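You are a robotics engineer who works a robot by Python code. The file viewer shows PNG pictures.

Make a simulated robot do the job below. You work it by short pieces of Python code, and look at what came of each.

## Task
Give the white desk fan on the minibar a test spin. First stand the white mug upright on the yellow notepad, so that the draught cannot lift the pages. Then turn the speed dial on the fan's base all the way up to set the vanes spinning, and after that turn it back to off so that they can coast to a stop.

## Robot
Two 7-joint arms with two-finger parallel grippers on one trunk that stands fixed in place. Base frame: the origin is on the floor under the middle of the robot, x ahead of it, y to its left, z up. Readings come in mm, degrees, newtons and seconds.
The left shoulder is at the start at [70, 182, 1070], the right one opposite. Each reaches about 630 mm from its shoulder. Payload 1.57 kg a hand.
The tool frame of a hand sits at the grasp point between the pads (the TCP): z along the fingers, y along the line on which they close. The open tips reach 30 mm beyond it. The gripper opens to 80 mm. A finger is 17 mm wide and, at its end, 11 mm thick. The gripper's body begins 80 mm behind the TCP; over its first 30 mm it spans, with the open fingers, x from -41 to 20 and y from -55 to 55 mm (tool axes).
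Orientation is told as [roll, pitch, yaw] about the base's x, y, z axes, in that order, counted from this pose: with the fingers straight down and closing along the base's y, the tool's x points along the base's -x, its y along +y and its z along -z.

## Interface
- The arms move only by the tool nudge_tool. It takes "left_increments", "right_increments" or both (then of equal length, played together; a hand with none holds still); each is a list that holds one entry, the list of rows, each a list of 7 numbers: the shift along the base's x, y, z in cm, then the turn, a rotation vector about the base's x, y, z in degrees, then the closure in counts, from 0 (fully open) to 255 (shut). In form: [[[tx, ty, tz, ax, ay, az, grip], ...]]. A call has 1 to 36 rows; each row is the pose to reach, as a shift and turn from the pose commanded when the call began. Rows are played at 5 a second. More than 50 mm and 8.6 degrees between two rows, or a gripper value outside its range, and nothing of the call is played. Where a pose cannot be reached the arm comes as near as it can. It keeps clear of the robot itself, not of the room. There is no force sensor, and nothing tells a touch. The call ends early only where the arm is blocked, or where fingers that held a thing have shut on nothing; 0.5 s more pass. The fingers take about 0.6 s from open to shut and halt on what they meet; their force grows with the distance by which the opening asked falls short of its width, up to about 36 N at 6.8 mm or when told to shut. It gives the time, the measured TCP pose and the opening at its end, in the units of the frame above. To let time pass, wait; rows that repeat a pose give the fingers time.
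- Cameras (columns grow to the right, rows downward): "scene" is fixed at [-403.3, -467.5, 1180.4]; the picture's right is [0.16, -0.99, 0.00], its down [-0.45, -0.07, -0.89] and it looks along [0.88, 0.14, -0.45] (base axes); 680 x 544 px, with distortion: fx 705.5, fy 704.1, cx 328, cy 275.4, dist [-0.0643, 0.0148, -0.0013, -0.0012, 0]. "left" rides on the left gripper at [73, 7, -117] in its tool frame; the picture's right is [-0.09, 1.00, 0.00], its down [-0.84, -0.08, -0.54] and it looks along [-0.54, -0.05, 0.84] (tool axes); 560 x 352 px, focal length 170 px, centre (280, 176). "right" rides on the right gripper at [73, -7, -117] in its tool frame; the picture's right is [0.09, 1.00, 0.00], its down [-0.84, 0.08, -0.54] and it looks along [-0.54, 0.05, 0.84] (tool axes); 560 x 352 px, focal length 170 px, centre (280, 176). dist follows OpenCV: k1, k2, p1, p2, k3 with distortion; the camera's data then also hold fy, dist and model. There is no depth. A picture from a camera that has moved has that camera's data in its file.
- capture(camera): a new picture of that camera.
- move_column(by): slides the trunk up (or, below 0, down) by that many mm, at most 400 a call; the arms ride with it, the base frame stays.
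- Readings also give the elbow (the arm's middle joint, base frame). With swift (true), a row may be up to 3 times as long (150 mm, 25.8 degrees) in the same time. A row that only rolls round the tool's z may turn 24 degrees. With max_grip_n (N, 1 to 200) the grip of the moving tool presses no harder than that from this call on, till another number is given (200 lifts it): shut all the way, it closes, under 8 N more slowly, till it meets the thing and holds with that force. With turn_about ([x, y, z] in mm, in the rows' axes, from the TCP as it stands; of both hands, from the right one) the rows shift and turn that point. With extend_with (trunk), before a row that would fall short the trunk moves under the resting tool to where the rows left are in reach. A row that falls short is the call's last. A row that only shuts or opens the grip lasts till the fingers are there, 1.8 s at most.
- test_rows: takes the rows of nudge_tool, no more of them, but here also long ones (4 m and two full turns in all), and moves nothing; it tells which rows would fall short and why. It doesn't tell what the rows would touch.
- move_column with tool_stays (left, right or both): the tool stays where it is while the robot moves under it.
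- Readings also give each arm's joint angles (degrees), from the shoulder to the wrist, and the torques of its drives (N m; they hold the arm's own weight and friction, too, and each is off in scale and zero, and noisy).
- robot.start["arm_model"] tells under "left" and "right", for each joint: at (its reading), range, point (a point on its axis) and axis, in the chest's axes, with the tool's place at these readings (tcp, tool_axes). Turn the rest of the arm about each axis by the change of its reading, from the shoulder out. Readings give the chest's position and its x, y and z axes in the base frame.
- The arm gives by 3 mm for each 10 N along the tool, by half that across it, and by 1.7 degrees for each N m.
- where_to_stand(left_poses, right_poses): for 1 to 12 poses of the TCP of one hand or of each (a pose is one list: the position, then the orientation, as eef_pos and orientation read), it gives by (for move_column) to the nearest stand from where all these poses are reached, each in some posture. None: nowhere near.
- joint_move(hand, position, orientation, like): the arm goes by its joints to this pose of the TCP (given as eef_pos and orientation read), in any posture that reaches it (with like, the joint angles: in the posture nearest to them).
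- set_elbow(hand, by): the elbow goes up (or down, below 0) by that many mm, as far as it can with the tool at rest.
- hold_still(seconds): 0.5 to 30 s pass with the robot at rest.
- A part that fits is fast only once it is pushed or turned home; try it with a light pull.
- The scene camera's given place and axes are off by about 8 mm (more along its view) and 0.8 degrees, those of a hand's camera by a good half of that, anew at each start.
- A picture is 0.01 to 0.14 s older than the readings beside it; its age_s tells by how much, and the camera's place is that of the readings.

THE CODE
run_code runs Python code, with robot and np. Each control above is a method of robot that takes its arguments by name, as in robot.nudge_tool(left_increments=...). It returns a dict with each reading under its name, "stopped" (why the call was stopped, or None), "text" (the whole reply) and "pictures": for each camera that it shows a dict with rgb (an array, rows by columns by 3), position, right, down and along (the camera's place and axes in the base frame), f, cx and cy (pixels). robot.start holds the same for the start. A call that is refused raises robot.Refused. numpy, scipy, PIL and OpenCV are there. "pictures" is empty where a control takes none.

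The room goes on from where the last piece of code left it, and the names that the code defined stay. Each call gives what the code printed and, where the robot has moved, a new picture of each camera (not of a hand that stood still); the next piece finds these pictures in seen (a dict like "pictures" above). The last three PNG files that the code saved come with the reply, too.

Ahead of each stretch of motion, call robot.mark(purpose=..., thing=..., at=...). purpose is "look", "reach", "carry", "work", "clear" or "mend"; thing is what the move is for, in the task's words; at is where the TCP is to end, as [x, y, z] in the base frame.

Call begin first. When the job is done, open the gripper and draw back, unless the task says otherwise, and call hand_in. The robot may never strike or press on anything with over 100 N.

Request:
begin()

```text
The code runs in /workdir/runs/start0.
time: 0.0
left_eef_pos: [328.5, -25.6, 992.7]
left_orientation: [0.0, 0.2, 0.2]
left_finger_gap: 80.2
left_joint angles: [104.4, -0.1, -72.1, 78.0, 101.1, -110.0, 82.5]
left_joint torques: [5.6, 0.53, 2.96, -0.41, 0.01, 0.04, 0.03]
left_elbow: [278.6, 164.0, 1129.9]
right_eef_pos: [77.5, -466.1, 988.8]
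right_orientation: [0.1, 0.1, -0.1]
right_finger_gap: 79.9
right_joint angles: [122.8, 32.5, 61.6, 97.3, 61.8, 94.8, 42.1]
right_joint torques: [1.85, -2.6, -2.74, -1.36, 0.03, -0.08, -0.03]
right_elbow: [209.8, -312.8, 1173.5]
trunk travel left (down, up): [-707.0, 233.0]
chest position: [1.8, -2.4, 1068.9]
chest axes: [[1.0, 0.0004, -0.0018], [-0.0004, 1.0, 0.0022], [0.0018, -0.0022, 1.0]]
at 0 s; pictures: scene, right, left
```

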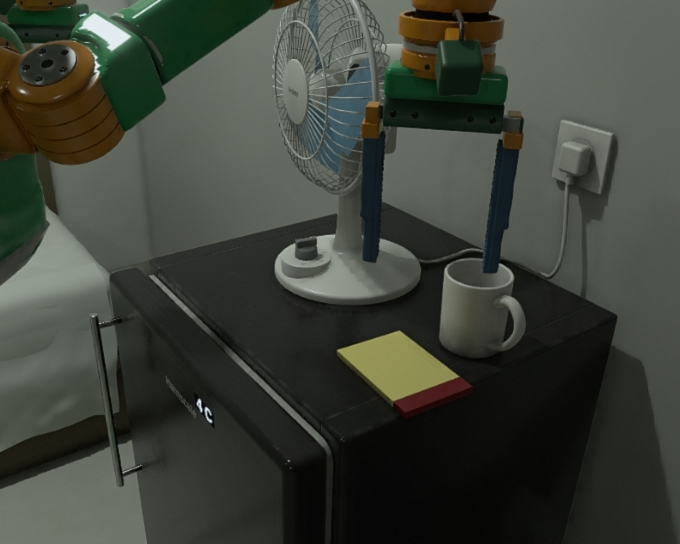

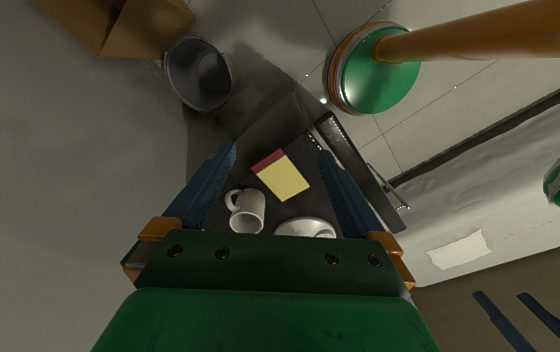

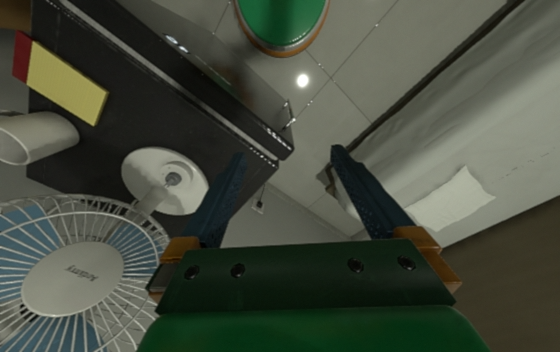

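```python
from PIL import Image
import cv2
S=robot.start
print(S.keys())
for k,p in S['pictures'].items():
    print(k,{a:(np.round(b,3).tolist() if isinstance(b,(list,np.ndarray)) else b) for a,b in p.items() if a!='rgb'})
print(S['arm_model'])
def crop(p,box,s,name):
    im=Image.fromarray(p['rgb']).crop(box); im=im.resize((im.width*s,im.height*s),Image.BICUBIC); im.save(name)
P0=S['pictures']
crop(P0['scene'],(260,200,540,430),4,'a.png')
crop(P0['left'],(0,10,300,260),4,'b.png')
crop(P0['right'],(200,90,420,250),5,'c.png')
```

```text
dict_keys(['stopped', 'text', 'time', 'left_eef_pos', 'left_orientation', 'left_finger_gap', 'left_joint angles', 'left_joint torques', 'left_elbow', 'right_eef_pos', 'right_orientation', 'right_finger_gap', 'right_joint angles', 'right_joint torques', 'right_elbow', 'trunk travel left (down, up)', 'chest position', 'chest axes', 'pictures', 'arm_model'])
scene {'position': [-403.3, -467.5, 1180.4], 'right': [0.158, -0.988, 0.0], 'down': [-0.449, -0.072, -0.891], 'along': [0.88, 0.14, -0.455], 'f': 705.5, 'cx': 328.0, 'cy': 275.4, 'fy': 704.1, 'dist': [-0.064, 0.015, -0.001, -0.001, 0.0], 'model': 'radial', 'age_s': 0.045}
right {'position': [4.5, -473.6, 1105.9], 'right': [-0.093, 0.996, 0.002], 'down': [0.838, 0.077, 0.54], 'along': [0.538, 0.052, -0.842], 'f': 169.8, 'cx': 280.0, 'cy': 176.0, 'age_s': 0.03}
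left {'position': [256.0, -18.9, 1110.4], 'right': [0.088, 0.996, 0.0], 'down': [0.838, -0.074, 0.54], 'along': [0.538, -0.047, -0.841], 'f': 169.8, 'cx': 280.0, 'cy': 176.0, 'age_s': 0.045}
{'left': {'at': [104.37, -0.06, -72.06, 78.02, 101.12, -110.03, 82.47], 'range': [[-66.0, 170.0], [-23.0, 147.0], [-147.0, 147.0], [2.0, 144.0], [-164.0, 164.0], [-115.0, 115.0], [-172.0, 172.0]], 'point': [[68.1, 132.1, -0.4], [68.1, 184.4, -0.5], [131.5, 184.3, 15.9], [277.8, 163.0, 60.8], [307.4, 107.4, 87.2], [324.5, -20.2, 134.6], [324.6, -20.3, 79.6]], 'axis': [[0.0, -1.0, 0.0022], [-0.25, 0.0021, 0.9682], [-0.9682, 0.0005, -0.25], [0.2375, -0.3101, -0.9206], [-0.1246, 0.9301, -0.3455], [-0.9911, -0.1333, -0.0012], [-0.0016, 0.003, 1.0]], 'slides': [False, False, False, False, False, False, False], 'tcp': [324.8, -20.8, -75.4], 'tool_axes': [[-1.0, -0.0023, -0.0016], [-0.0023, 1.0, -0.003], [0.0016, -0.003, -1.0]]}, 'right': {'at': [122.84, 32.47, 61.64, 97.3, 61.81, 94.79, 42.12], 'range': [[-66.0, 170.0], [-23.0, 147.0], [-147.0, 147.0], [2.0, 144.0], [-164.0, 164.0], [-115.0, 115.0], [-172.0, 172.0]], 'point': [[68.1, -127.5, 0.2], [68.1, -179.7, 0.3], [114.4, -214.8, 30.5], [208.0, -313.4, 104.0], [174.2, -370.5, 120.0], [72.8, -462.0, 131.5], [73.0, -462.2, 76.5]], 'axis': [[0.0, -1.0, 0.0022], [0.5439, -0.0018, -0.8392], [0.708, -0.5359, 0.46], [0.2645, -0.4027, -0.8763], [-0.7394, -0.668, 0.0838], [0.6706, -0.7418, 0.0043], [0.0026, -0.0034, -1.0]], 'slides': [False, False, False, False, False, False, False], 'tcp': [73.4, -462.8, -78.5], 'tool_axes': [[-1.0, 0.0001, -0.0026], [0.0001, 1.0, -0.0034], [0.0026, -0.0034, -1.0]]}}
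at 0 s; pictures: a.png, b.png, c.png
```

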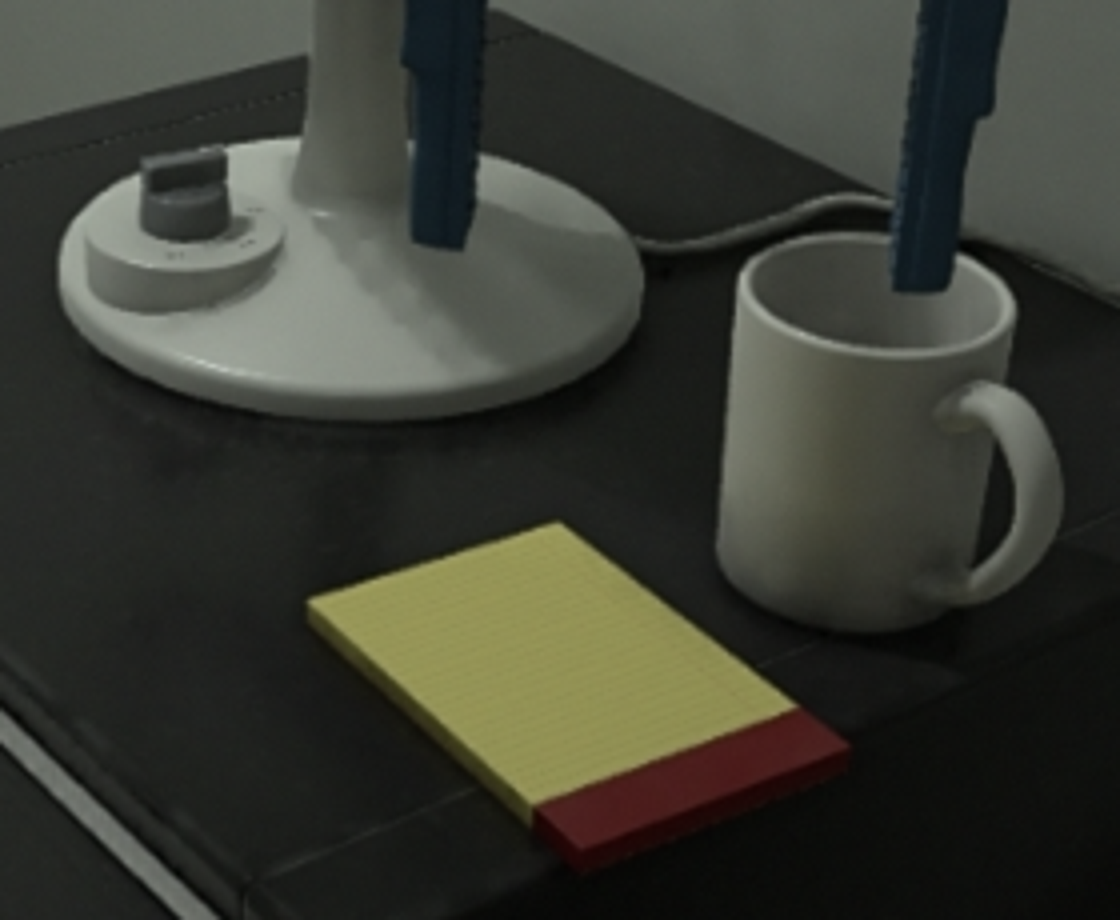

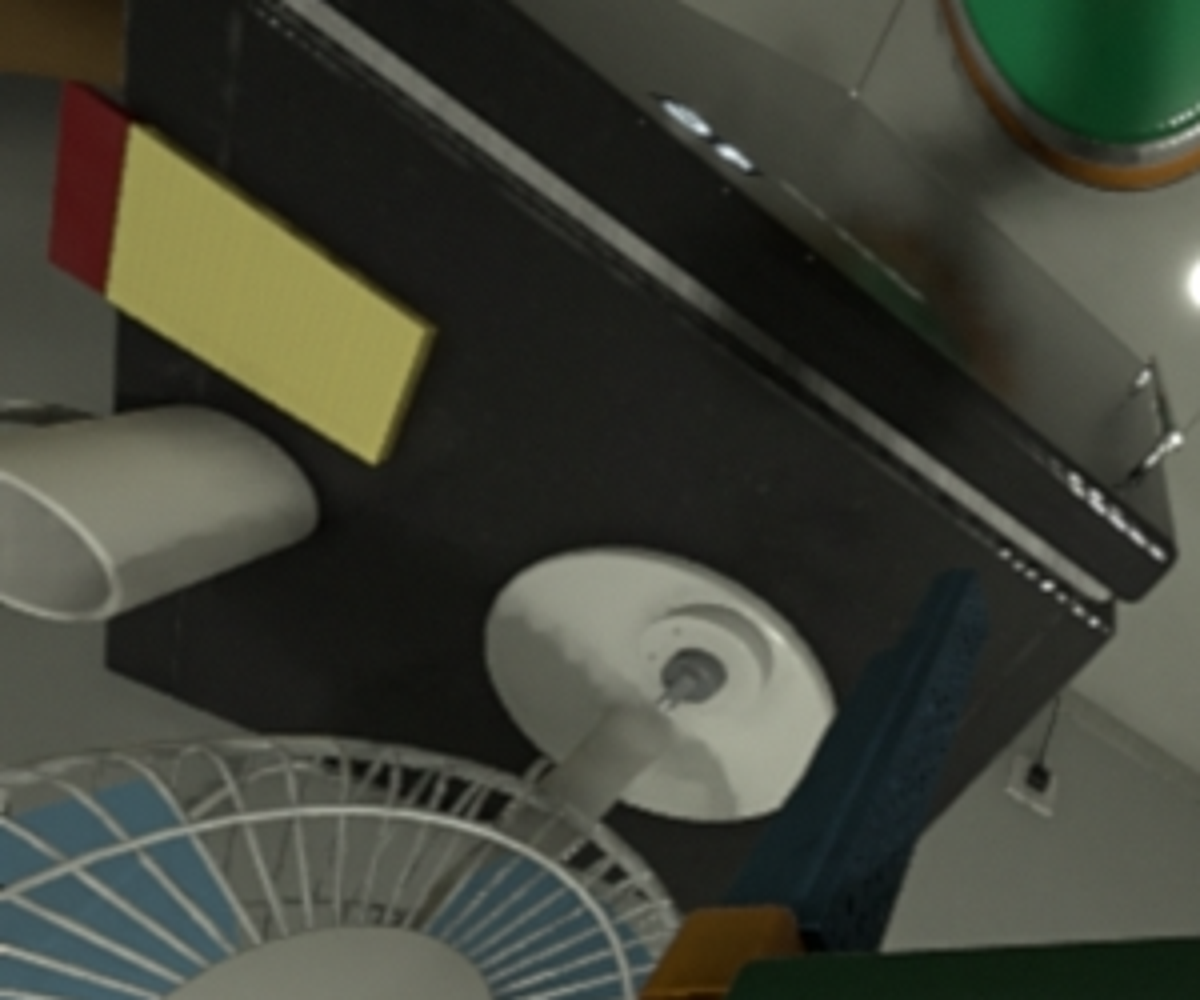

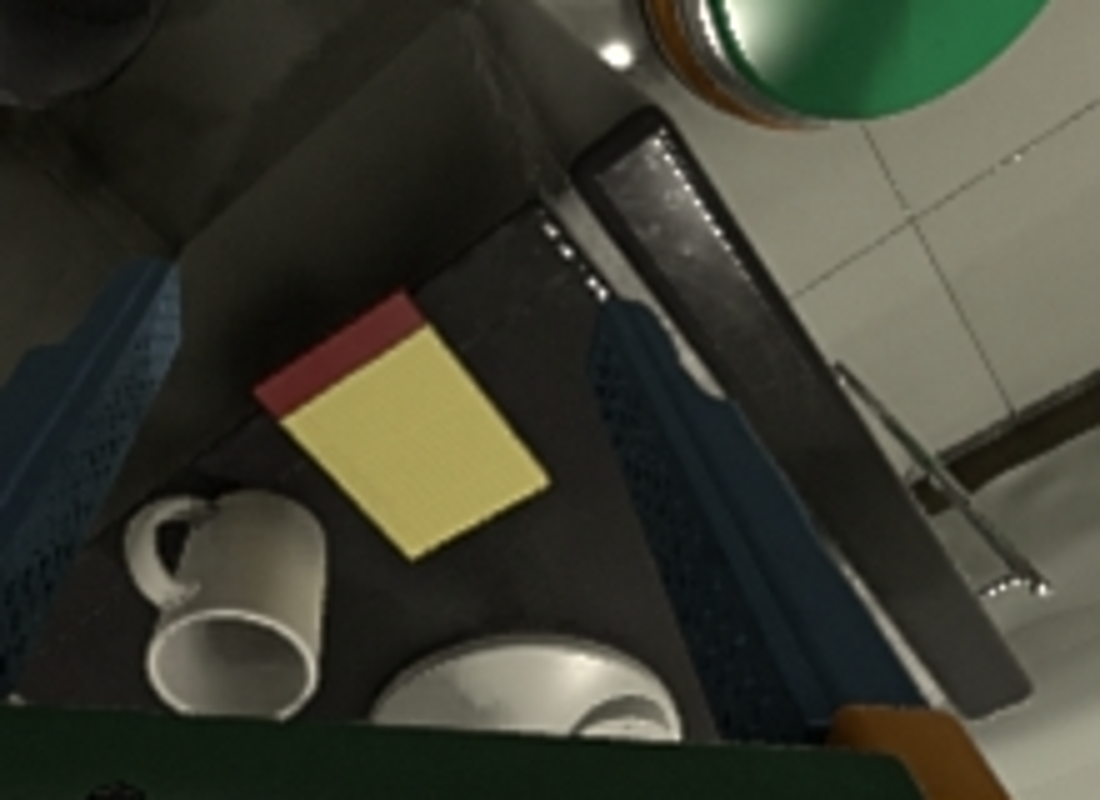

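```python
from scipy.optimize import least_squares
from scipy.spatial.transform import Rotation as Rot
np.set_printoptions(precision=1,suppress=True,linewidth=160)
def Rm(p): return np.array([p['right'],p['down'],p['along']],float)
def ray(p,uv):
    K=np.array([[p['f'],0,p['cx']],[0,p.get('fy',p['f']),p['cy']],[0,0,1.]])
    n=cv2.undistortPoints(np.array([[uv]],float),K,np.array(p.get('dist',[0]*5),float))[0,0]
    d=Rm(p).T@np.array([n[0],n[1],1]); return np.array(p['position'],float),d/np.linalg.norm(d)
def proj(p,X):
    X=np.atleast_2d(np.array(X,float)); c=(X-np.array(p['position']))@Rm(p).T
    K=np.array([[p['f'],0,p['cx']],[0,p.get('fy',p['f']),p['cy']],[0,0,1.]])
    return cv2.projectPoints(c,np.zeros(3),np.zeros(3),K,np.array(p.get('dist',[0]*5),float))[0][:,0]
def tri(obs):
    A=np.zeros((3,3));b=np.zeros(3);rs=[ray(p,uv) for p,uv in obs]
    for o,d in rs:
        M=np.eye(3)-np.outer(d,d);A+=M;b+=M@o
    X=np.linalg.solve(A,b)
    return X,np.array([np.linalg.norm(np.cross(X-o,d)) for o,d in rs])
def onz(p,uv,z):
    o,d=ray(p,uv);return o+d*(z-o[2])/d[2]
sc=lambda u,v:(P0['scene'],(260+u/4-.5,200+v/4-.5))
lf=lambda u,v:(P0['left'],(u/4-.5,10+v/4-.5))
rt=lambda u,v:(P0['right'],(200+u/5-.5,90+v/5-.5))
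pts={'A':[sc(307,600),lf(435,330),rt(550,483)],'B':[sc(558,521),lf(378,464),rt(413,561)],'C':[sc(851,745),lf(50,260),rt(253,391)],'D':[sc(581,852),lf(68,83),rt(402,288)],
'E':[sc(533,807),lf(130,122),rt(428,324)],'F':[sc(798,706),lf(106,296),rt(279,420)],
'rim':[sc(877,295),rt(232,668)],'dial':[sc(184,155),lf(685,688)]}
for k,o in pts.items(): print(k,*tri(o))
```

```text
A [ 268.7 -367.8  734.5] [3.8 2.8 1.5]
B [ 328.2 -437.   735.3] [0.4 0.2 0.3]
C [ 223.2 -525.   736.7] [2.6 0.4 2.8]
D [ 163.7 -456.5  737.3] [2.8 1.5 3.5]
E [ 179.2 -442.5  737.9] [2.5 1.2 2.6]
F [ 239.3 -511.6  736.8] [3.  0.3 3.1]
rim [ 334.7 -525.8  816. ] [1. 1.]
dial [ 460.3 -296.1  785. ] [3.8 3.8]
at 0 s; pictures: none, as the robot has not moved
```

```python
crop(P0['scene'],(430,245,540,370),8,'a.png')
crop(P0['scene'],(270,220,350,290),12,'b.png')
crop(P0['scene'],(250,0,540,310),3,'c.png')
```

```text
at 0 s; pictures: a.png, b.png, c.png
```

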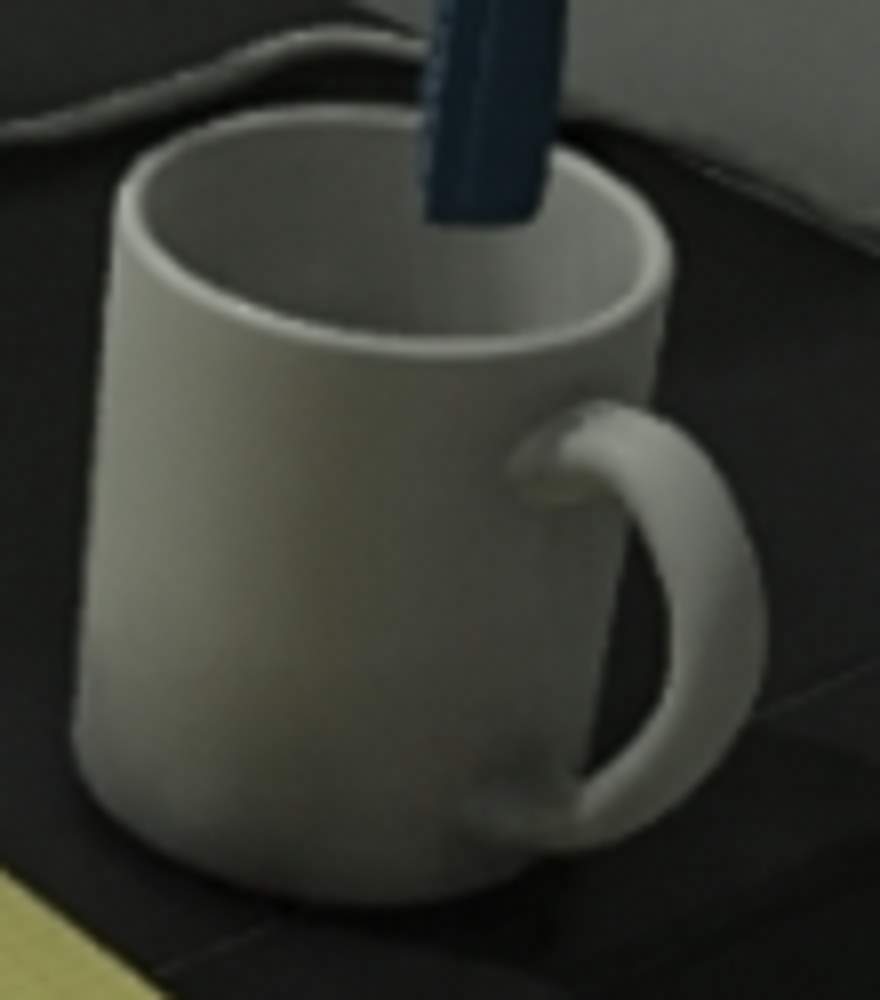

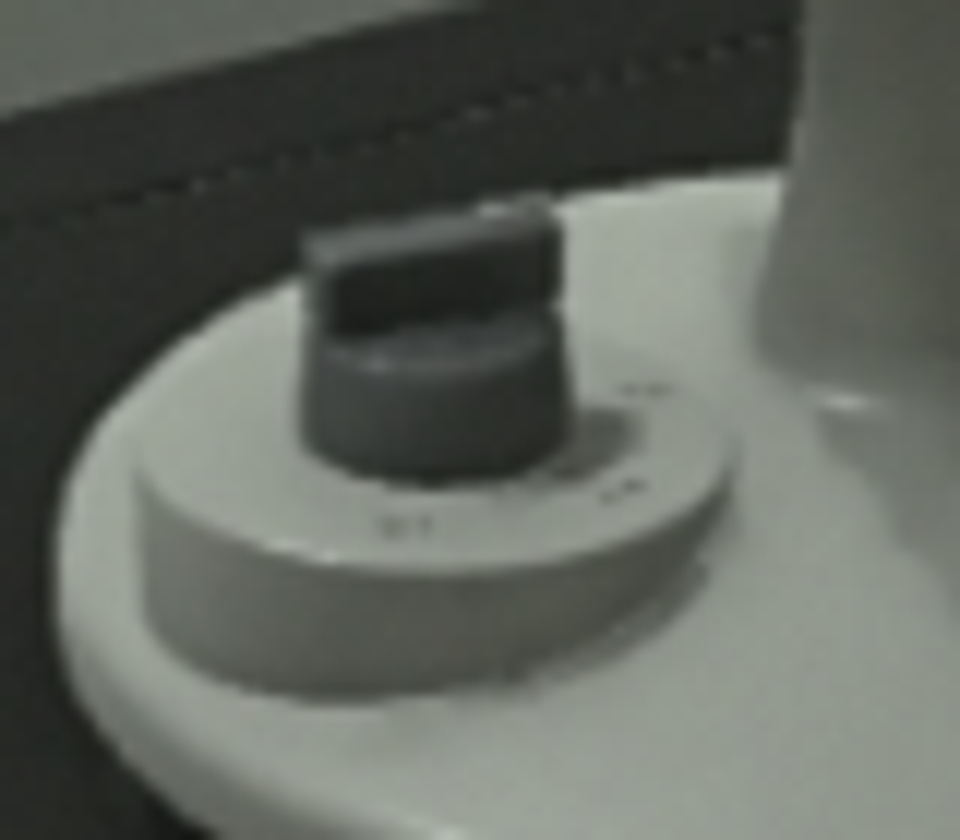

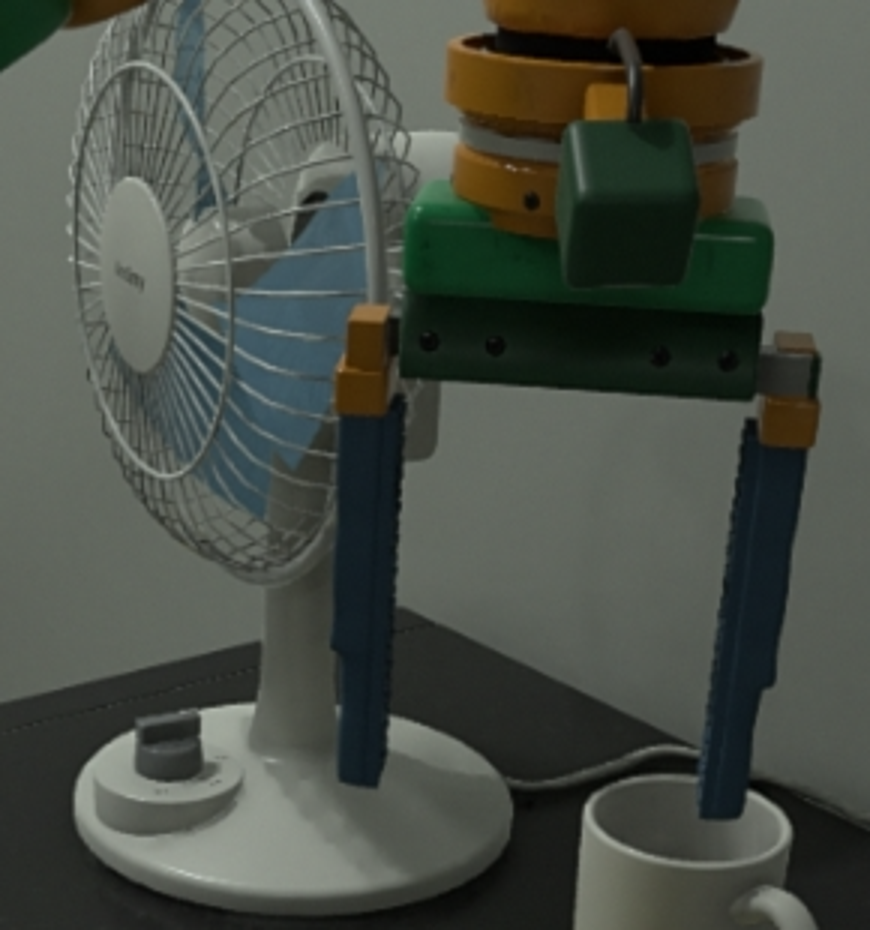

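```python
def mk(p,box,s): return lambda u,v:(p,(box[0]+u/s-.5,box[1]+v/s-.5))
sm=mk(P0['scene'],(430,245),8); sd=mk(P0['scene'],(270,220),12); sf=mk(P0['scene'],(250,0),3)
def fitcirc(obs,x0,z=None):
    def r(x):
        zz=x[2] if z is None else z
        return [np.linalg.norm(onz(p,uv,zz)[:2]-x[:2])-x[3] for p,uv in obs]+[1e-3*(x[2]-x0[2])]
    s=least_squares(r,x0);return s.x,s.fun
rim=[sm(117,205),sm(160,140),sm(250,108),sm(360,100),sm(600,165),sm(672,255),sm(630,325),sm(450,360),sm(300,335),sm(170,275),
 rt(146,665),rt(170,622),rt(225,608),rt(290,628),rt(319,675),rt(300,708),rt(165,703),
 lf(0,468),lf(70,510),lf(112,565),lf(120,600),lf(80,622),lf(0,600)]
print('rim',*fitcirc(rim,[335,-525,816,40]))
bot=[sm(75,745),sm(120,830),sm(220,885),sm(350,907),sm(480,885),rt(260,491),rt(305,505),rt(325,535),lf(200,406),lf(270,440),lf(317,505)]
print('bot',*fitcirc(bot,[335,-525,726,40]))
print('handle',*tri([sm(750,630),rt(133,545)]))
# dial plinth
pl=[sd(137,460),sd(220,535),sd(330,562),sd(480,572),sd(620,545),sd(720,480),sd(732,440),lf(640,655),lf(665,620),lf(715,620),lf(755,665),lf(745,705)]
print('plinth',*fitcirc(pl,[460,-296,760,35]))
base=[sc(60,275),sc(120,350),sc(250,388),sc(400,395),sc(560,355),sc(642,280),sc(590,195),sc(500,155),sc(290,138),sc(130,178),lf(487,640),lf(520,575),lf(610,552),lf(720,585),lf(810,660),lf(730,820),lf(640,805),lf(520,735)]
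print('base',*fitcirc(base,[460,-340,740,90]))
print('hub',*tri([sf(133,277),(P0['left'],(73,276))]))
print('logo',*tri([sf(130,277),(P0['left'],(80,273))]))
print('tips',proj(P0['scene'],[[77.5-8,-466.1+40,958.8],[77.5-8,-466.1+51,958.8],[77.5-8,-466.1-40,958.8],[77.5-8,-466.1-51,958.8]]), sf(378,787)[1],sf(340,783)[1],sf(700,818)[1],sf(741,820)[1])
for n,uv in dict(finL=(312,250),finR=(552,212),m1=(645,390),m2=(625,490),m3=(405,525)).items(): print(n,onz(*sd(*uv),785 if 'fin' in n else 760))
for uv in [(617,316),(384,203),(110,272),(288,463),(342,438)]: print(uv,onz(P0['scene'],uv,727))
crop(P0['left'],(0,130,240,352),5,'a.png')
crop(P0['left'],(150,155,205,205),16,'b.png')
```

```text
rim [ 327.3 -526.4  822.2   40.5] [ 1.  -0.5 -1.8 -3.  -6.2 -3.9  0.7  3.5  2.3  1.2 -0.  -1.6 -1.5 -0.3  2.3  2.9  3.4 -2.5 -1.7 -3.4 -0.6  3.8  5.7  0. ]
bot [ 326.2 -523.   729.5   36.1] [ 1.2  1.   1.4  0.9 -0.5 -0.2  0.3 -0.3 -0.9 -3.1  0.1  0. ]
handle [ 289.1 -578.   781.5] [2.5 2.5]
plinth [ 458.4 -297.1  762.    34.9] [-2.3 -2.2 -2.3 -0.3  0.7  1.   0.9 -1.9  0.2  5.7  1.2 -0.8  0. ]
base [ 496.1 -350.5  737.9  107.1] [-3.9  0.1 -1.2 -1.1 -3.4 -2.  -2.7 -1.4 -2.4 -3.4 -0.6  0.4  2.1  2.4  5.2  3.9  1.3  6.9 -0. ]
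hub [ 447.9 -290.7  995.5] [5.8 5.8]
logo [ 450.6 -288.4  992.8] [3.7 3.7]
tips [[373.5 251.4]
 [358.7 250.4]
 [482.9 258.8]
 [498.2 259.8]] (375.5, 261.8333333333333) (362.8333333333333, 260.5) (482.83333333333337, 272.1666666666667) (496.5, 272.8333333333333)
finL [ 459.  -284.8  785. ]
finR [ 473.8 -309.9  785. ]
m1 [ 480.5 -319.6  760. ]
m2 [ 453.6 -321.7  760. ]
m3 [ 440.7 -298.7  760. ]
(617, 316) [ 418.6 -712.   727. ]
(384, 203) [ 768.9 -380.8  727. ]
(110, 272) [435. -17. 727.]
(288, 463) [  87.4 -351.4  727. ]
(342, 438) [ 130.6 -396.1  727. ]
at 0 s; pictures: a.png, b.png
```

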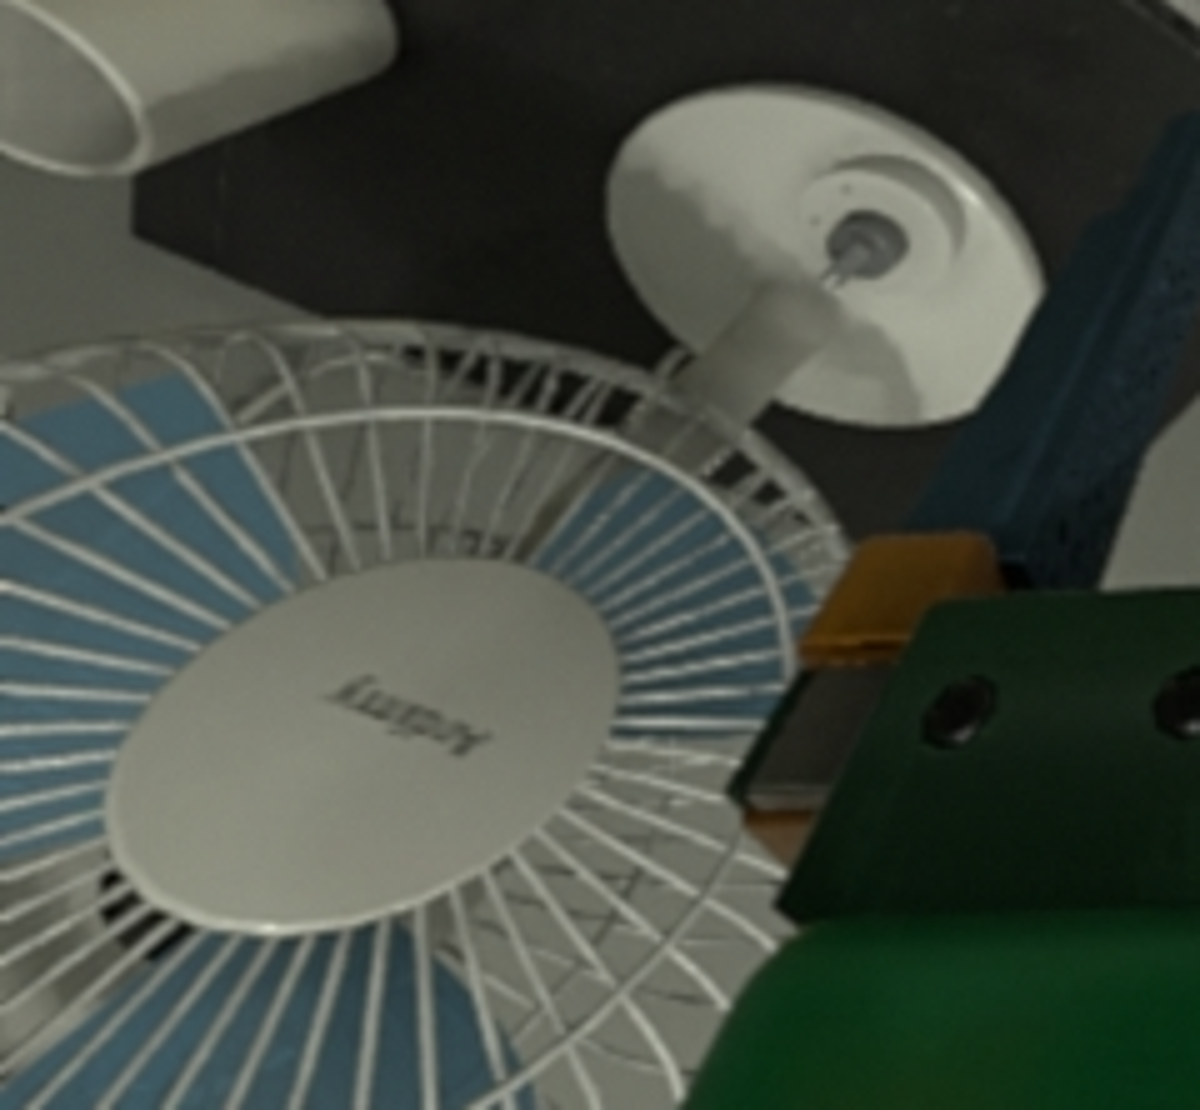

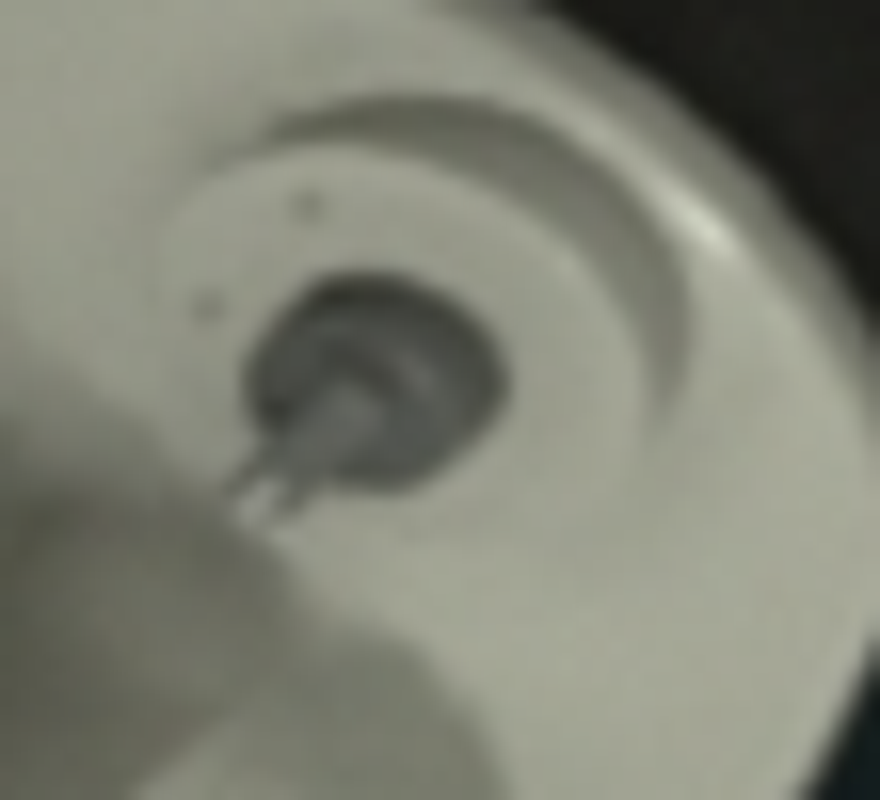

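```python
from PIL import ImageDraw
R0=np.diag([-1.,1,-1])
def Rtool(o): return Rot.from_euler('xyz',o,degrees=True).as_matrix()@R0
def ori(R): return Rot.from_matrix(R@R0.T).as_euler('xyz',degrees=True)
def ov(p,box,s,name,lines=[],dots=[],gain=1.0):
    im=Image.fromarray((255*(p['rgb']/255.)**(1/gain)).astype(np.uint8)).crop(box); im=im.resize((im.width*s,im.height*s),Image.BICUBIC); d=ImageDraw.Draw(im)
    f=lambda X:[tuple(q) for q in (proj(p,X)+.5-np.array(box[:2]))*s]
    for L in lines: d.line(f(L),fill=(255,0,0),width=1)
    if len(dots):
        for u,v in f(dots): d.ellipse((u-2,v-2,u+2,v+2),fill=(255,255,0))
    im.save(name)
def tipl(r,h):
    R=Rtool(r[h+'_orientation']);t=np.array(r[h+'_eef_pos']);g=r[h+'_finger_gap']/2
    L=[np.array([[8.5,s*g,30],[8.5,s*(g+11),30],[-8.5,s*(g+11),30],[-8.5,s*g,30],[8.5,s*g,30],[8.5,s*g,-70]])@R.T+t for s in(1,-1)]
    L.append(np.array([[20,-55,-80],[20,55,-80],[-41,55,-80],[-41,-55,-80],[20,-55,-80]])@R.T+t)
    return L
ov(P0['scene'],(350,0,540,290),4,'a.png',tipl(S,'right'),[P0['right']['position']],1.5)
ov(P0['right'],(180,120,380,250),6,'b.png',tipl(S,'right'),gain=1.5)
ov(P0['left'],(190,120,390,250),6,'c.png',tipl(S,'left'),gain=1.5)
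```

```text
at 0 s; pictures: a.png, b.png, c.png
```

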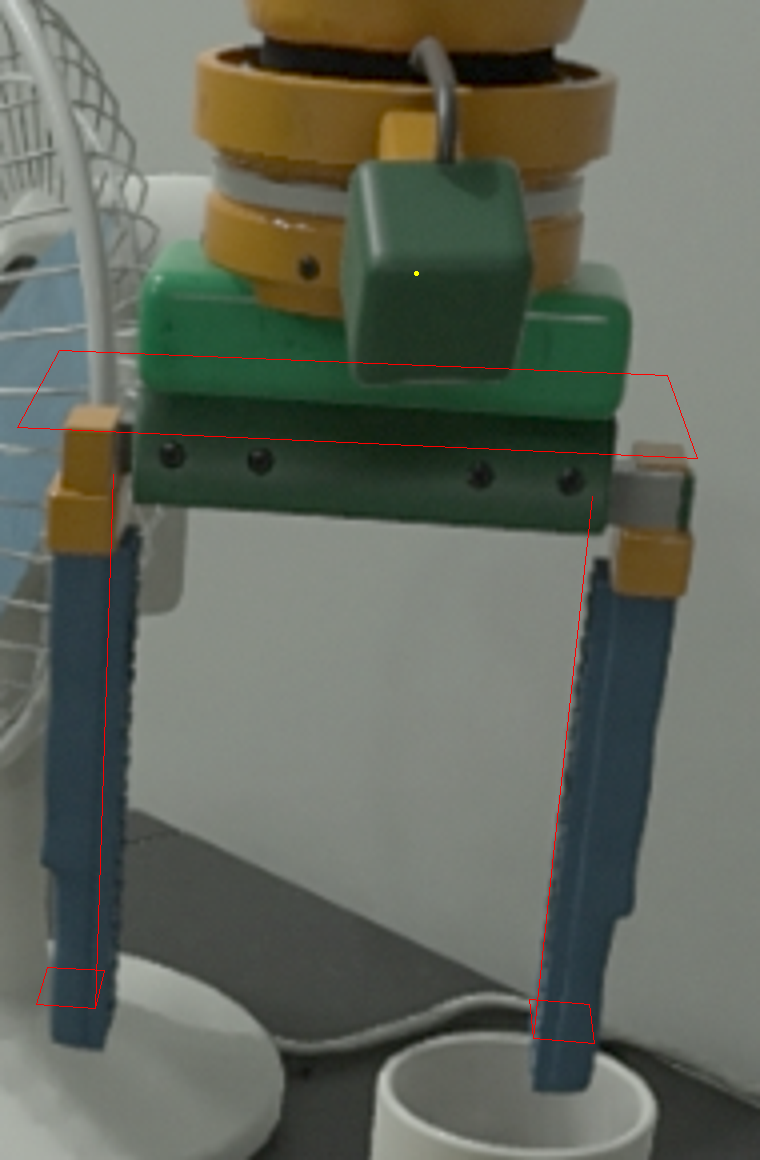

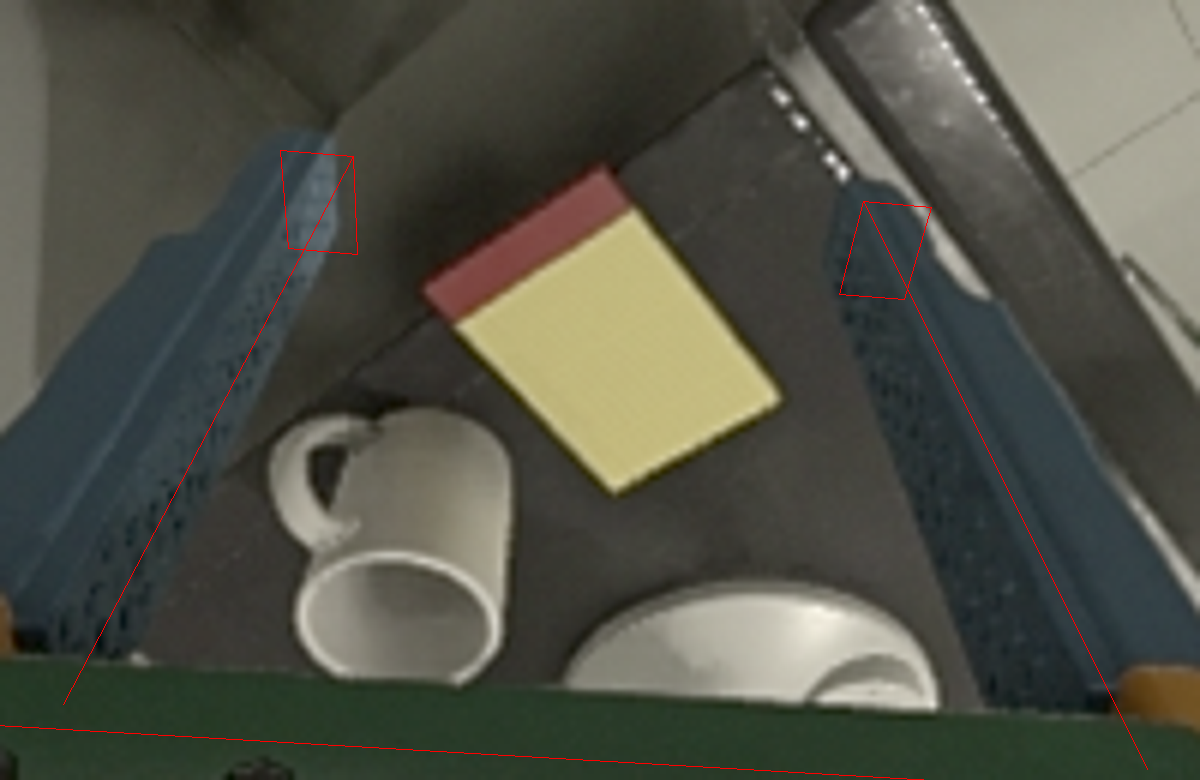

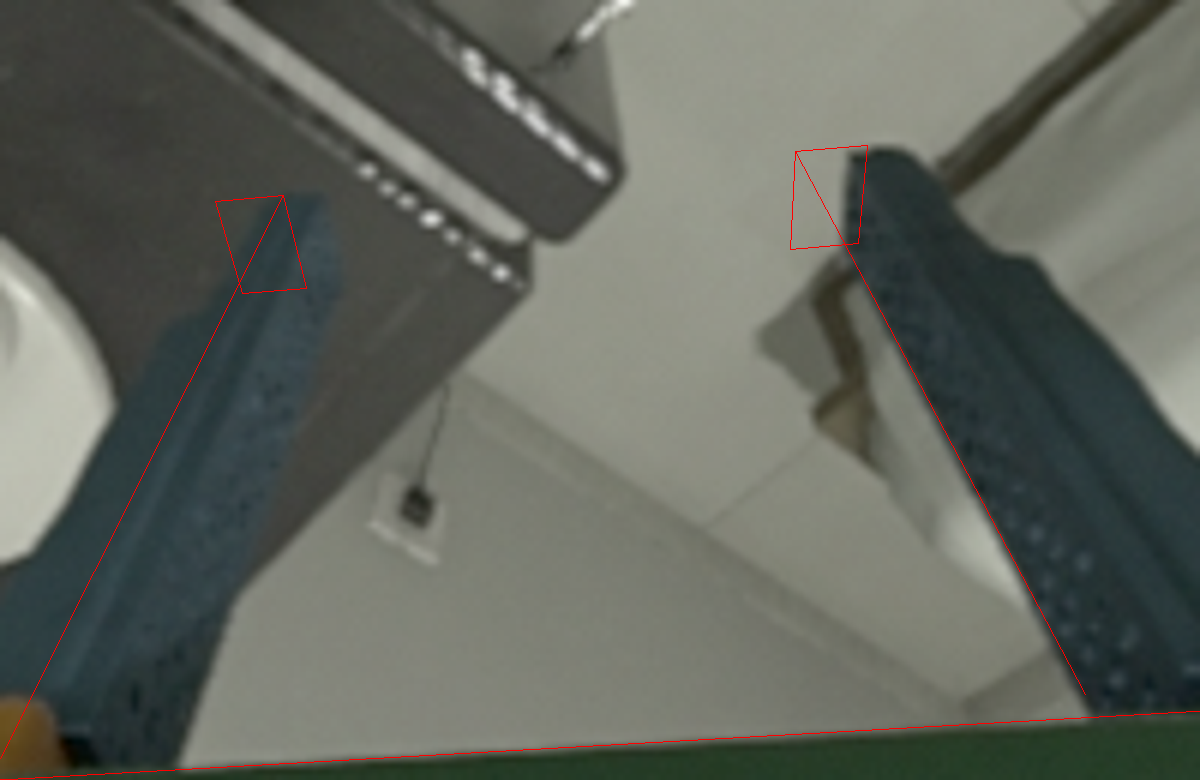

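```python
ov(P0['right'],(150,90,430,290),5,'a.png',gain=1.8)
ov(P0['left'],(160,70,440,300),5,'b.png',gain=1.8)
ov(P0['scene'],(70,180,640,544),2,'c.png',gain=1.8)
```

```text
at 0 s; pictures: a.png, b.png, c.png
```

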